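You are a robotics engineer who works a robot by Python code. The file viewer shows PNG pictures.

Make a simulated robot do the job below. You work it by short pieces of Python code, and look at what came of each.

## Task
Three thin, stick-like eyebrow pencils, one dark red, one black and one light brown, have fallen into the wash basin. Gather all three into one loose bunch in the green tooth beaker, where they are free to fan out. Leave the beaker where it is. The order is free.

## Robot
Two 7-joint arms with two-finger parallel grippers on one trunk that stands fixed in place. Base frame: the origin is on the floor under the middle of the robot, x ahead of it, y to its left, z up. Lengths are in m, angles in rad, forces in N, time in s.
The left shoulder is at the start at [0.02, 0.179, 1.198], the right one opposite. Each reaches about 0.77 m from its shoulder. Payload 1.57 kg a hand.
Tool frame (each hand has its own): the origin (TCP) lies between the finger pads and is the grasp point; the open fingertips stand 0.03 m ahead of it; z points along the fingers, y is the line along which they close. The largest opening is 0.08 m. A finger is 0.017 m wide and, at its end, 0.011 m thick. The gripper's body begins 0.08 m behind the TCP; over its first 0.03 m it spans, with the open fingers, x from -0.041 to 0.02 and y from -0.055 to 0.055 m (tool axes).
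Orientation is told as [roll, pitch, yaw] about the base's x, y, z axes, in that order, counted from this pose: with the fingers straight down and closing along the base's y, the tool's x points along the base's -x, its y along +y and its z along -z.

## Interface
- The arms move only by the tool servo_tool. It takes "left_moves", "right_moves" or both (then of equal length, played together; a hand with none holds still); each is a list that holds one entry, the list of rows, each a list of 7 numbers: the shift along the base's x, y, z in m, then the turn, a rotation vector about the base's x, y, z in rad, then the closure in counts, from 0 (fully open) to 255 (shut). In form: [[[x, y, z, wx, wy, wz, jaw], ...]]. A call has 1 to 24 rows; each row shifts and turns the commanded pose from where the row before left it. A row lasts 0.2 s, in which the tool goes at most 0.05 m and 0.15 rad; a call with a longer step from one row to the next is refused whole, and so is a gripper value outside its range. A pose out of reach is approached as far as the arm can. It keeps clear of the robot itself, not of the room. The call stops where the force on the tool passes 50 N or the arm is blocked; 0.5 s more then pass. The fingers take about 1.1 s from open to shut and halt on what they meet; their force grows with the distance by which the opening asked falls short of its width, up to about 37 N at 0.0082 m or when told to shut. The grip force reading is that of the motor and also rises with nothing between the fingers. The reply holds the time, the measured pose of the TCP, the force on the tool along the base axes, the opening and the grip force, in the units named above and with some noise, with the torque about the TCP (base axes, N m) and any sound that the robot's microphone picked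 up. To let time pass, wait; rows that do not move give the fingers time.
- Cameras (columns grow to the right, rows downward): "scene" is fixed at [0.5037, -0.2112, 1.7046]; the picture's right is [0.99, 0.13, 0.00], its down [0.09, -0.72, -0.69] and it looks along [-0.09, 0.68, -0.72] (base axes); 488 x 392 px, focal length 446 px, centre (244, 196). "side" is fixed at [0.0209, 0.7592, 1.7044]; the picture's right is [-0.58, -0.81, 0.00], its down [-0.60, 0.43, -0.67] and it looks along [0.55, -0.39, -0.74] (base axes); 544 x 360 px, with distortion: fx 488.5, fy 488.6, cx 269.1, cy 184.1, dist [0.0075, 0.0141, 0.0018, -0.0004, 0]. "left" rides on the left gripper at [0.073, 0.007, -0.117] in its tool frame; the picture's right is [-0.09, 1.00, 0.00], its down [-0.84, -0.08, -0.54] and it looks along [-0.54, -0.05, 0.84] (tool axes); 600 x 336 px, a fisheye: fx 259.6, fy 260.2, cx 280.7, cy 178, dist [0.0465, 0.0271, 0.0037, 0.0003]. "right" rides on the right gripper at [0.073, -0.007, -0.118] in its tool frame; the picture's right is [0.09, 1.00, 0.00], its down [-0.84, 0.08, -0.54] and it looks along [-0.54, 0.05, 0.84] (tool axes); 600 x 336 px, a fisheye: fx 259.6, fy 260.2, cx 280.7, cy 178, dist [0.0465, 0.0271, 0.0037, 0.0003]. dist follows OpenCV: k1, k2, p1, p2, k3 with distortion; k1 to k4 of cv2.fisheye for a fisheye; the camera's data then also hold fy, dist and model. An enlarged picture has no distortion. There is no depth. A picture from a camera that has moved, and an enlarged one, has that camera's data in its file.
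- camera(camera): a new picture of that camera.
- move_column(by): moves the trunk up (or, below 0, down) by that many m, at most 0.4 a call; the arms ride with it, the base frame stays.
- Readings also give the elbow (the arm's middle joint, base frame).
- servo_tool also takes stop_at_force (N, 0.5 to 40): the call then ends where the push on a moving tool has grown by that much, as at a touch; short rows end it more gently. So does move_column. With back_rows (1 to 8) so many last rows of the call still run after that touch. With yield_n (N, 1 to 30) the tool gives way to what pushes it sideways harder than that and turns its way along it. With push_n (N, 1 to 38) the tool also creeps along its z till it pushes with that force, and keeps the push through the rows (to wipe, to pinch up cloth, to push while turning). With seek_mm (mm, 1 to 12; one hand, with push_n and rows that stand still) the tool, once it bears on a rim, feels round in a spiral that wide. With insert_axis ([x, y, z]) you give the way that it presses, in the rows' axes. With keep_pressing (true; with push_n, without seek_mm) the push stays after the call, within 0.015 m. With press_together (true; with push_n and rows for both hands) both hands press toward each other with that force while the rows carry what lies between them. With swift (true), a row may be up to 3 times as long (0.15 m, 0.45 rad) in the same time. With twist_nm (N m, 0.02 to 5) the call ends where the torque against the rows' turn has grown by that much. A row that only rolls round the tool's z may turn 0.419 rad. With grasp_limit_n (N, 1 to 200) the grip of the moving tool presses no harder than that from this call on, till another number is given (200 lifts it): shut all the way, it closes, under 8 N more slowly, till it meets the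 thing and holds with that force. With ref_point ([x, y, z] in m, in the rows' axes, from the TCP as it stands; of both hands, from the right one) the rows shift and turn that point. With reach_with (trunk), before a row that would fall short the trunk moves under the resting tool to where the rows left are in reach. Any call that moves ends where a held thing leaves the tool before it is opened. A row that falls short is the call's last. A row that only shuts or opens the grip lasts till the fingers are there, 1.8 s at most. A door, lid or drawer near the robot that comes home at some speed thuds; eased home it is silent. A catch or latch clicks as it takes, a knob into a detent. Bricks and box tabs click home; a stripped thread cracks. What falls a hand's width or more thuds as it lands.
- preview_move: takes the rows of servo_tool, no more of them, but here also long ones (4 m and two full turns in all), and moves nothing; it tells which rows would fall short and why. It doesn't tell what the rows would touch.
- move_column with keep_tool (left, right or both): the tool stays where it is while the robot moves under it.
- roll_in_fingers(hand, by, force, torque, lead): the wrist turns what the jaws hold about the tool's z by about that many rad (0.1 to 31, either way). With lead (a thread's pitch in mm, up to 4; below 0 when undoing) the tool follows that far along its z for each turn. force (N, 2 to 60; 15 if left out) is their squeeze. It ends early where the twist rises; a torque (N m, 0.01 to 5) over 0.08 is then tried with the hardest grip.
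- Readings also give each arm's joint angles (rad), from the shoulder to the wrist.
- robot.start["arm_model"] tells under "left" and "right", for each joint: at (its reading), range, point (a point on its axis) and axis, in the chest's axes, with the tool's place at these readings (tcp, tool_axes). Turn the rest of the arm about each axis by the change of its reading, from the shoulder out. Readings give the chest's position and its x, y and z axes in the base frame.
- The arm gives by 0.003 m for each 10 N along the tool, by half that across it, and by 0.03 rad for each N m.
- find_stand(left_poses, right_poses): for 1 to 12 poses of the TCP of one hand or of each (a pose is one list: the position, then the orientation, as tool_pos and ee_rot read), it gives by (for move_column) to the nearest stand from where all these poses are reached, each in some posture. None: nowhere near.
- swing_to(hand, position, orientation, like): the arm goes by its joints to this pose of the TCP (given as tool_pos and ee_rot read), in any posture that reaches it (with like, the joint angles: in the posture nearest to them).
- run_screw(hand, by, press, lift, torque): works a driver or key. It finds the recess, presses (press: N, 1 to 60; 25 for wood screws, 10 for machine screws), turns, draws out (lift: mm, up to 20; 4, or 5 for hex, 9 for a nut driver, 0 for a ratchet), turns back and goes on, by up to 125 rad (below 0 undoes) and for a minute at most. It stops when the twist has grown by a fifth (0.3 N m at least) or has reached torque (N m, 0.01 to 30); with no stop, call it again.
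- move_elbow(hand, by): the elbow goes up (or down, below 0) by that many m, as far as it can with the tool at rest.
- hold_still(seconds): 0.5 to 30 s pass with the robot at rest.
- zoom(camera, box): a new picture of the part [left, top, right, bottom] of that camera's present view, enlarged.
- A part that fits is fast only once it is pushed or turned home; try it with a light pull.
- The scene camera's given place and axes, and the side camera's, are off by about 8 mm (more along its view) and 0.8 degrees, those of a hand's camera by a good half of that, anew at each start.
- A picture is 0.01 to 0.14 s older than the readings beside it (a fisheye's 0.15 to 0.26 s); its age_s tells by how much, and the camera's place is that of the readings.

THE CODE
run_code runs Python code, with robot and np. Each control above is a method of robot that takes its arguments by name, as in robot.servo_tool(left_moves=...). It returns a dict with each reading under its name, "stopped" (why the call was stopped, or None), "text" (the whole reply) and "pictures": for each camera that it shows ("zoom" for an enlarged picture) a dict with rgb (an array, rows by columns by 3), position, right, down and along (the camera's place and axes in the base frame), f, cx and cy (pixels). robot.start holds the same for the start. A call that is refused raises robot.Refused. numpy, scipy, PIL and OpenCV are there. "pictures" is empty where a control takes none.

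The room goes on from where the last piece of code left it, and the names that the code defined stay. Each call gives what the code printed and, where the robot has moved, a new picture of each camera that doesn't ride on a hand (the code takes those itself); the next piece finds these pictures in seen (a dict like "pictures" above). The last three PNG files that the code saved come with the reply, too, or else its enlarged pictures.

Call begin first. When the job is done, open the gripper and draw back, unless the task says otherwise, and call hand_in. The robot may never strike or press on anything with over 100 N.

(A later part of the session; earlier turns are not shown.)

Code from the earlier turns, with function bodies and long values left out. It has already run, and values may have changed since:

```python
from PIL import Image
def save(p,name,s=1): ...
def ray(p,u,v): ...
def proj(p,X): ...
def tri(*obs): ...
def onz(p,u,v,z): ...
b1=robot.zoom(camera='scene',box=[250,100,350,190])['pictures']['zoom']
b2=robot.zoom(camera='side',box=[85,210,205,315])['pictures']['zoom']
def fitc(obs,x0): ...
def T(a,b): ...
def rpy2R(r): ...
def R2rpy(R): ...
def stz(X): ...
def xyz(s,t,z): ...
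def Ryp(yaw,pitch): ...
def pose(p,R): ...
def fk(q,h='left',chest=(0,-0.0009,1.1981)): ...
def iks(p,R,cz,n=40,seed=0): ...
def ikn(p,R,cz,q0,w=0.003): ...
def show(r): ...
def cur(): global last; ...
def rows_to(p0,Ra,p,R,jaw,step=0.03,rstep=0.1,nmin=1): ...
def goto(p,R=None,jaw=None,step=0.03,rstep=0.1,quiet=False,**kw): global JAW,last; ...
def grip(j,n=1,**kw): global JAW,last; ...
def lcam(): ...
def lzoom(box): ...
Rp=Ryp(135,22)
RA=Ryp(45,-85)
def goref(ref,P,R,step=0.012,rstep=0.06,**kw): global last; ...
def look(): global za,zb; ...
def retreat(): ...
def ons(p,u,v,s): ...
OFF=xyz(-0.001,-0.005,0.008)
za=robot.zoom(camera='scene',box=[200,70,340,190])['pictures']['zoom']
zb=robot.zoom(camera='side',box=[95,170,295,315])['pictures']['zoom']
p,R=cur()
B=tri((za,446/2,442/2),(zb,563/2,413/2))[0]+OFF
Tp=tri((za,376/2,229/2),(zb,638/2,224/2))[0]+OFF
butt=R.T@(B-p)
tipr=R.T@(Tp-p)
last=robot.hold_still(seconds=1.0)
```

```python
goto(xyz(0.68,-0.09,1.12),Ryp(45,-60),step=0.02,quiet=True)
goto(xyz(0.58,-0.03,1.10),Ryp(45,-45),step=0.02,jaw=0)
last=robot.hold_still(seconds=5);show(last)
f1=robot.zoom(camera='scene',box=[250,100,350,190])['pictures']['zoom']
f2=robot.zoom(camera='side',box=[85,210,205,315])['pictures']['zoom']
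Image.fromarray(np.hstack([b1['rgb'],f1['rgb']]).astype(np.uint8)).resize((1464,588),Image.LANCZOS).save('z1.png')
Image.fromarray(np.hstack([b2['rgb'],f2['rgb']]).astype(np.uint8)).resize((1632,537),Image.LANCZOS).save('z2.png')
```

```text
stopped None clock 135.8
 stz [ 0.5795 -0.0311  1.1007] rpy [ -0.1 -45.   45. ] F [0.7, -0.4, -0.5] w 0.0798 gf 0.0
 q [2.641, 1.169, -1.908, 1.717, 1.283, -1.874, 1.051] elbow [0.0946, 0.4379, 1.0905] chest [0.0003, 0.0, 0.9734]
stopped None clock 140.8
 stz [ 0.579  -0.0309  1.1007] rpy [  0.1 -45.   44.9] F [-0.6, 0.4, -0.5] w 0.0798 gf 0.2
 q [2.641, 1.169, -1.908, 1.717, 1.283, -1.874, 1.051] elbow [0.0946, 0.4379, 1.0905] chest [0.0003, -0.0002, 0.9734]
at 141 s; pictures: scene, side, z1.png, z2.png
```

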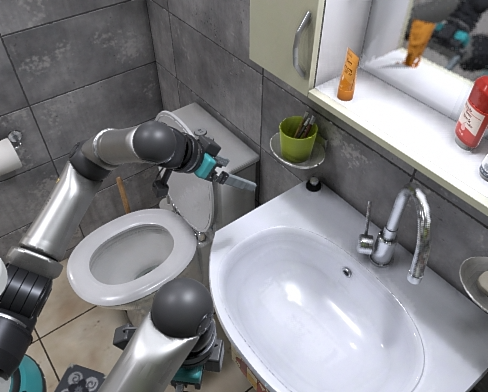

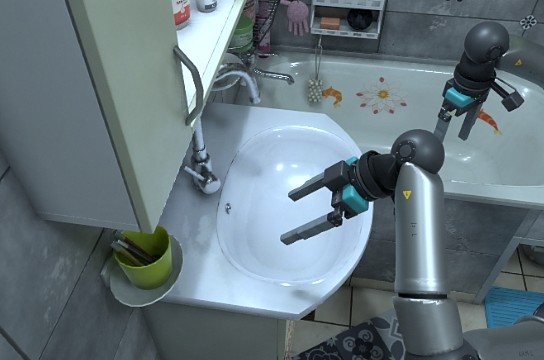

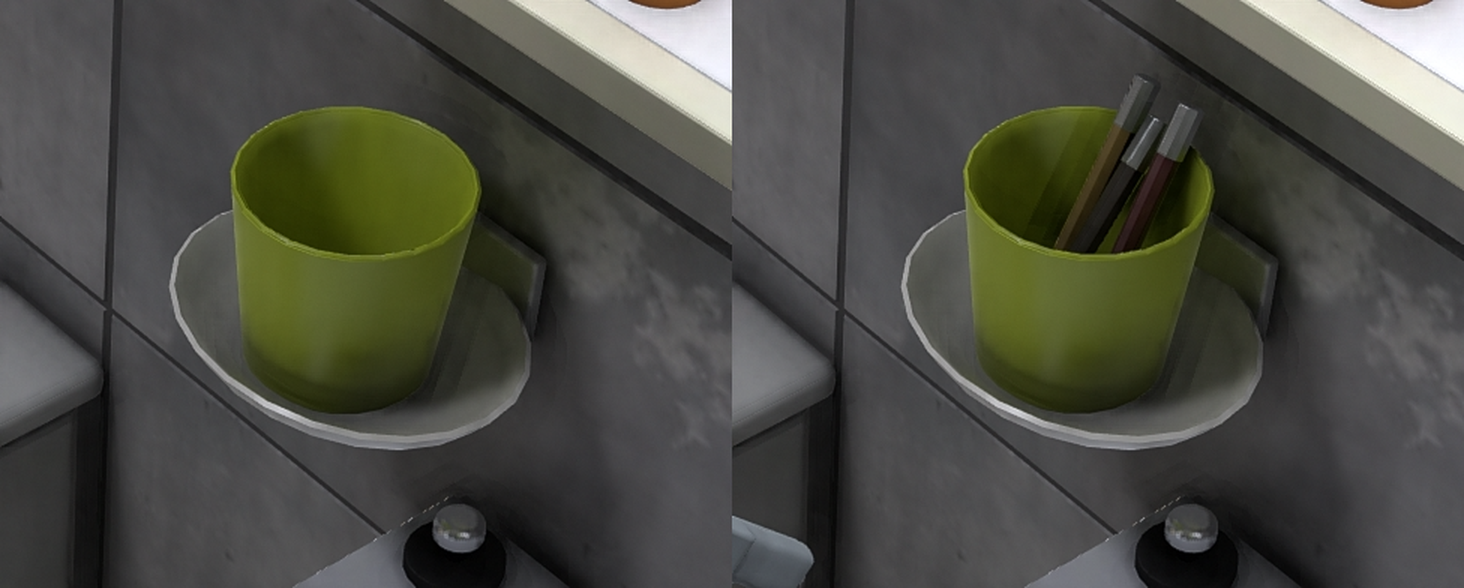

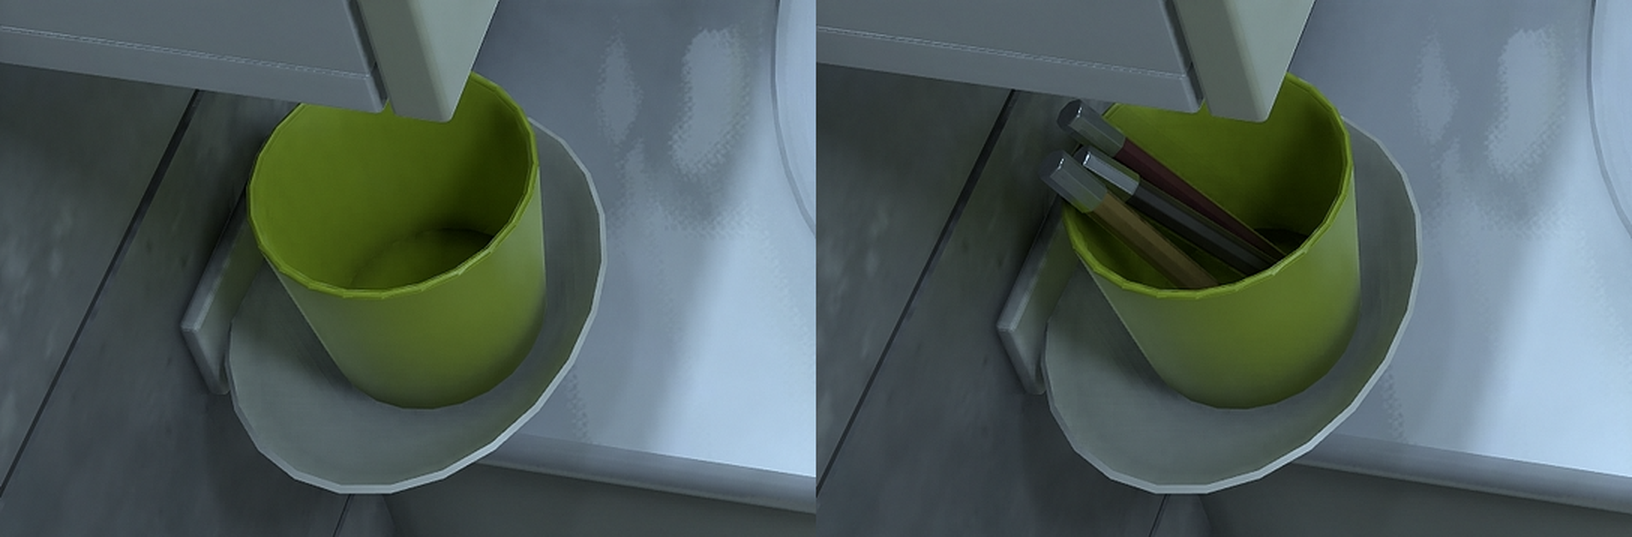

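Request:
hand_in()

```text
Handed in.
```

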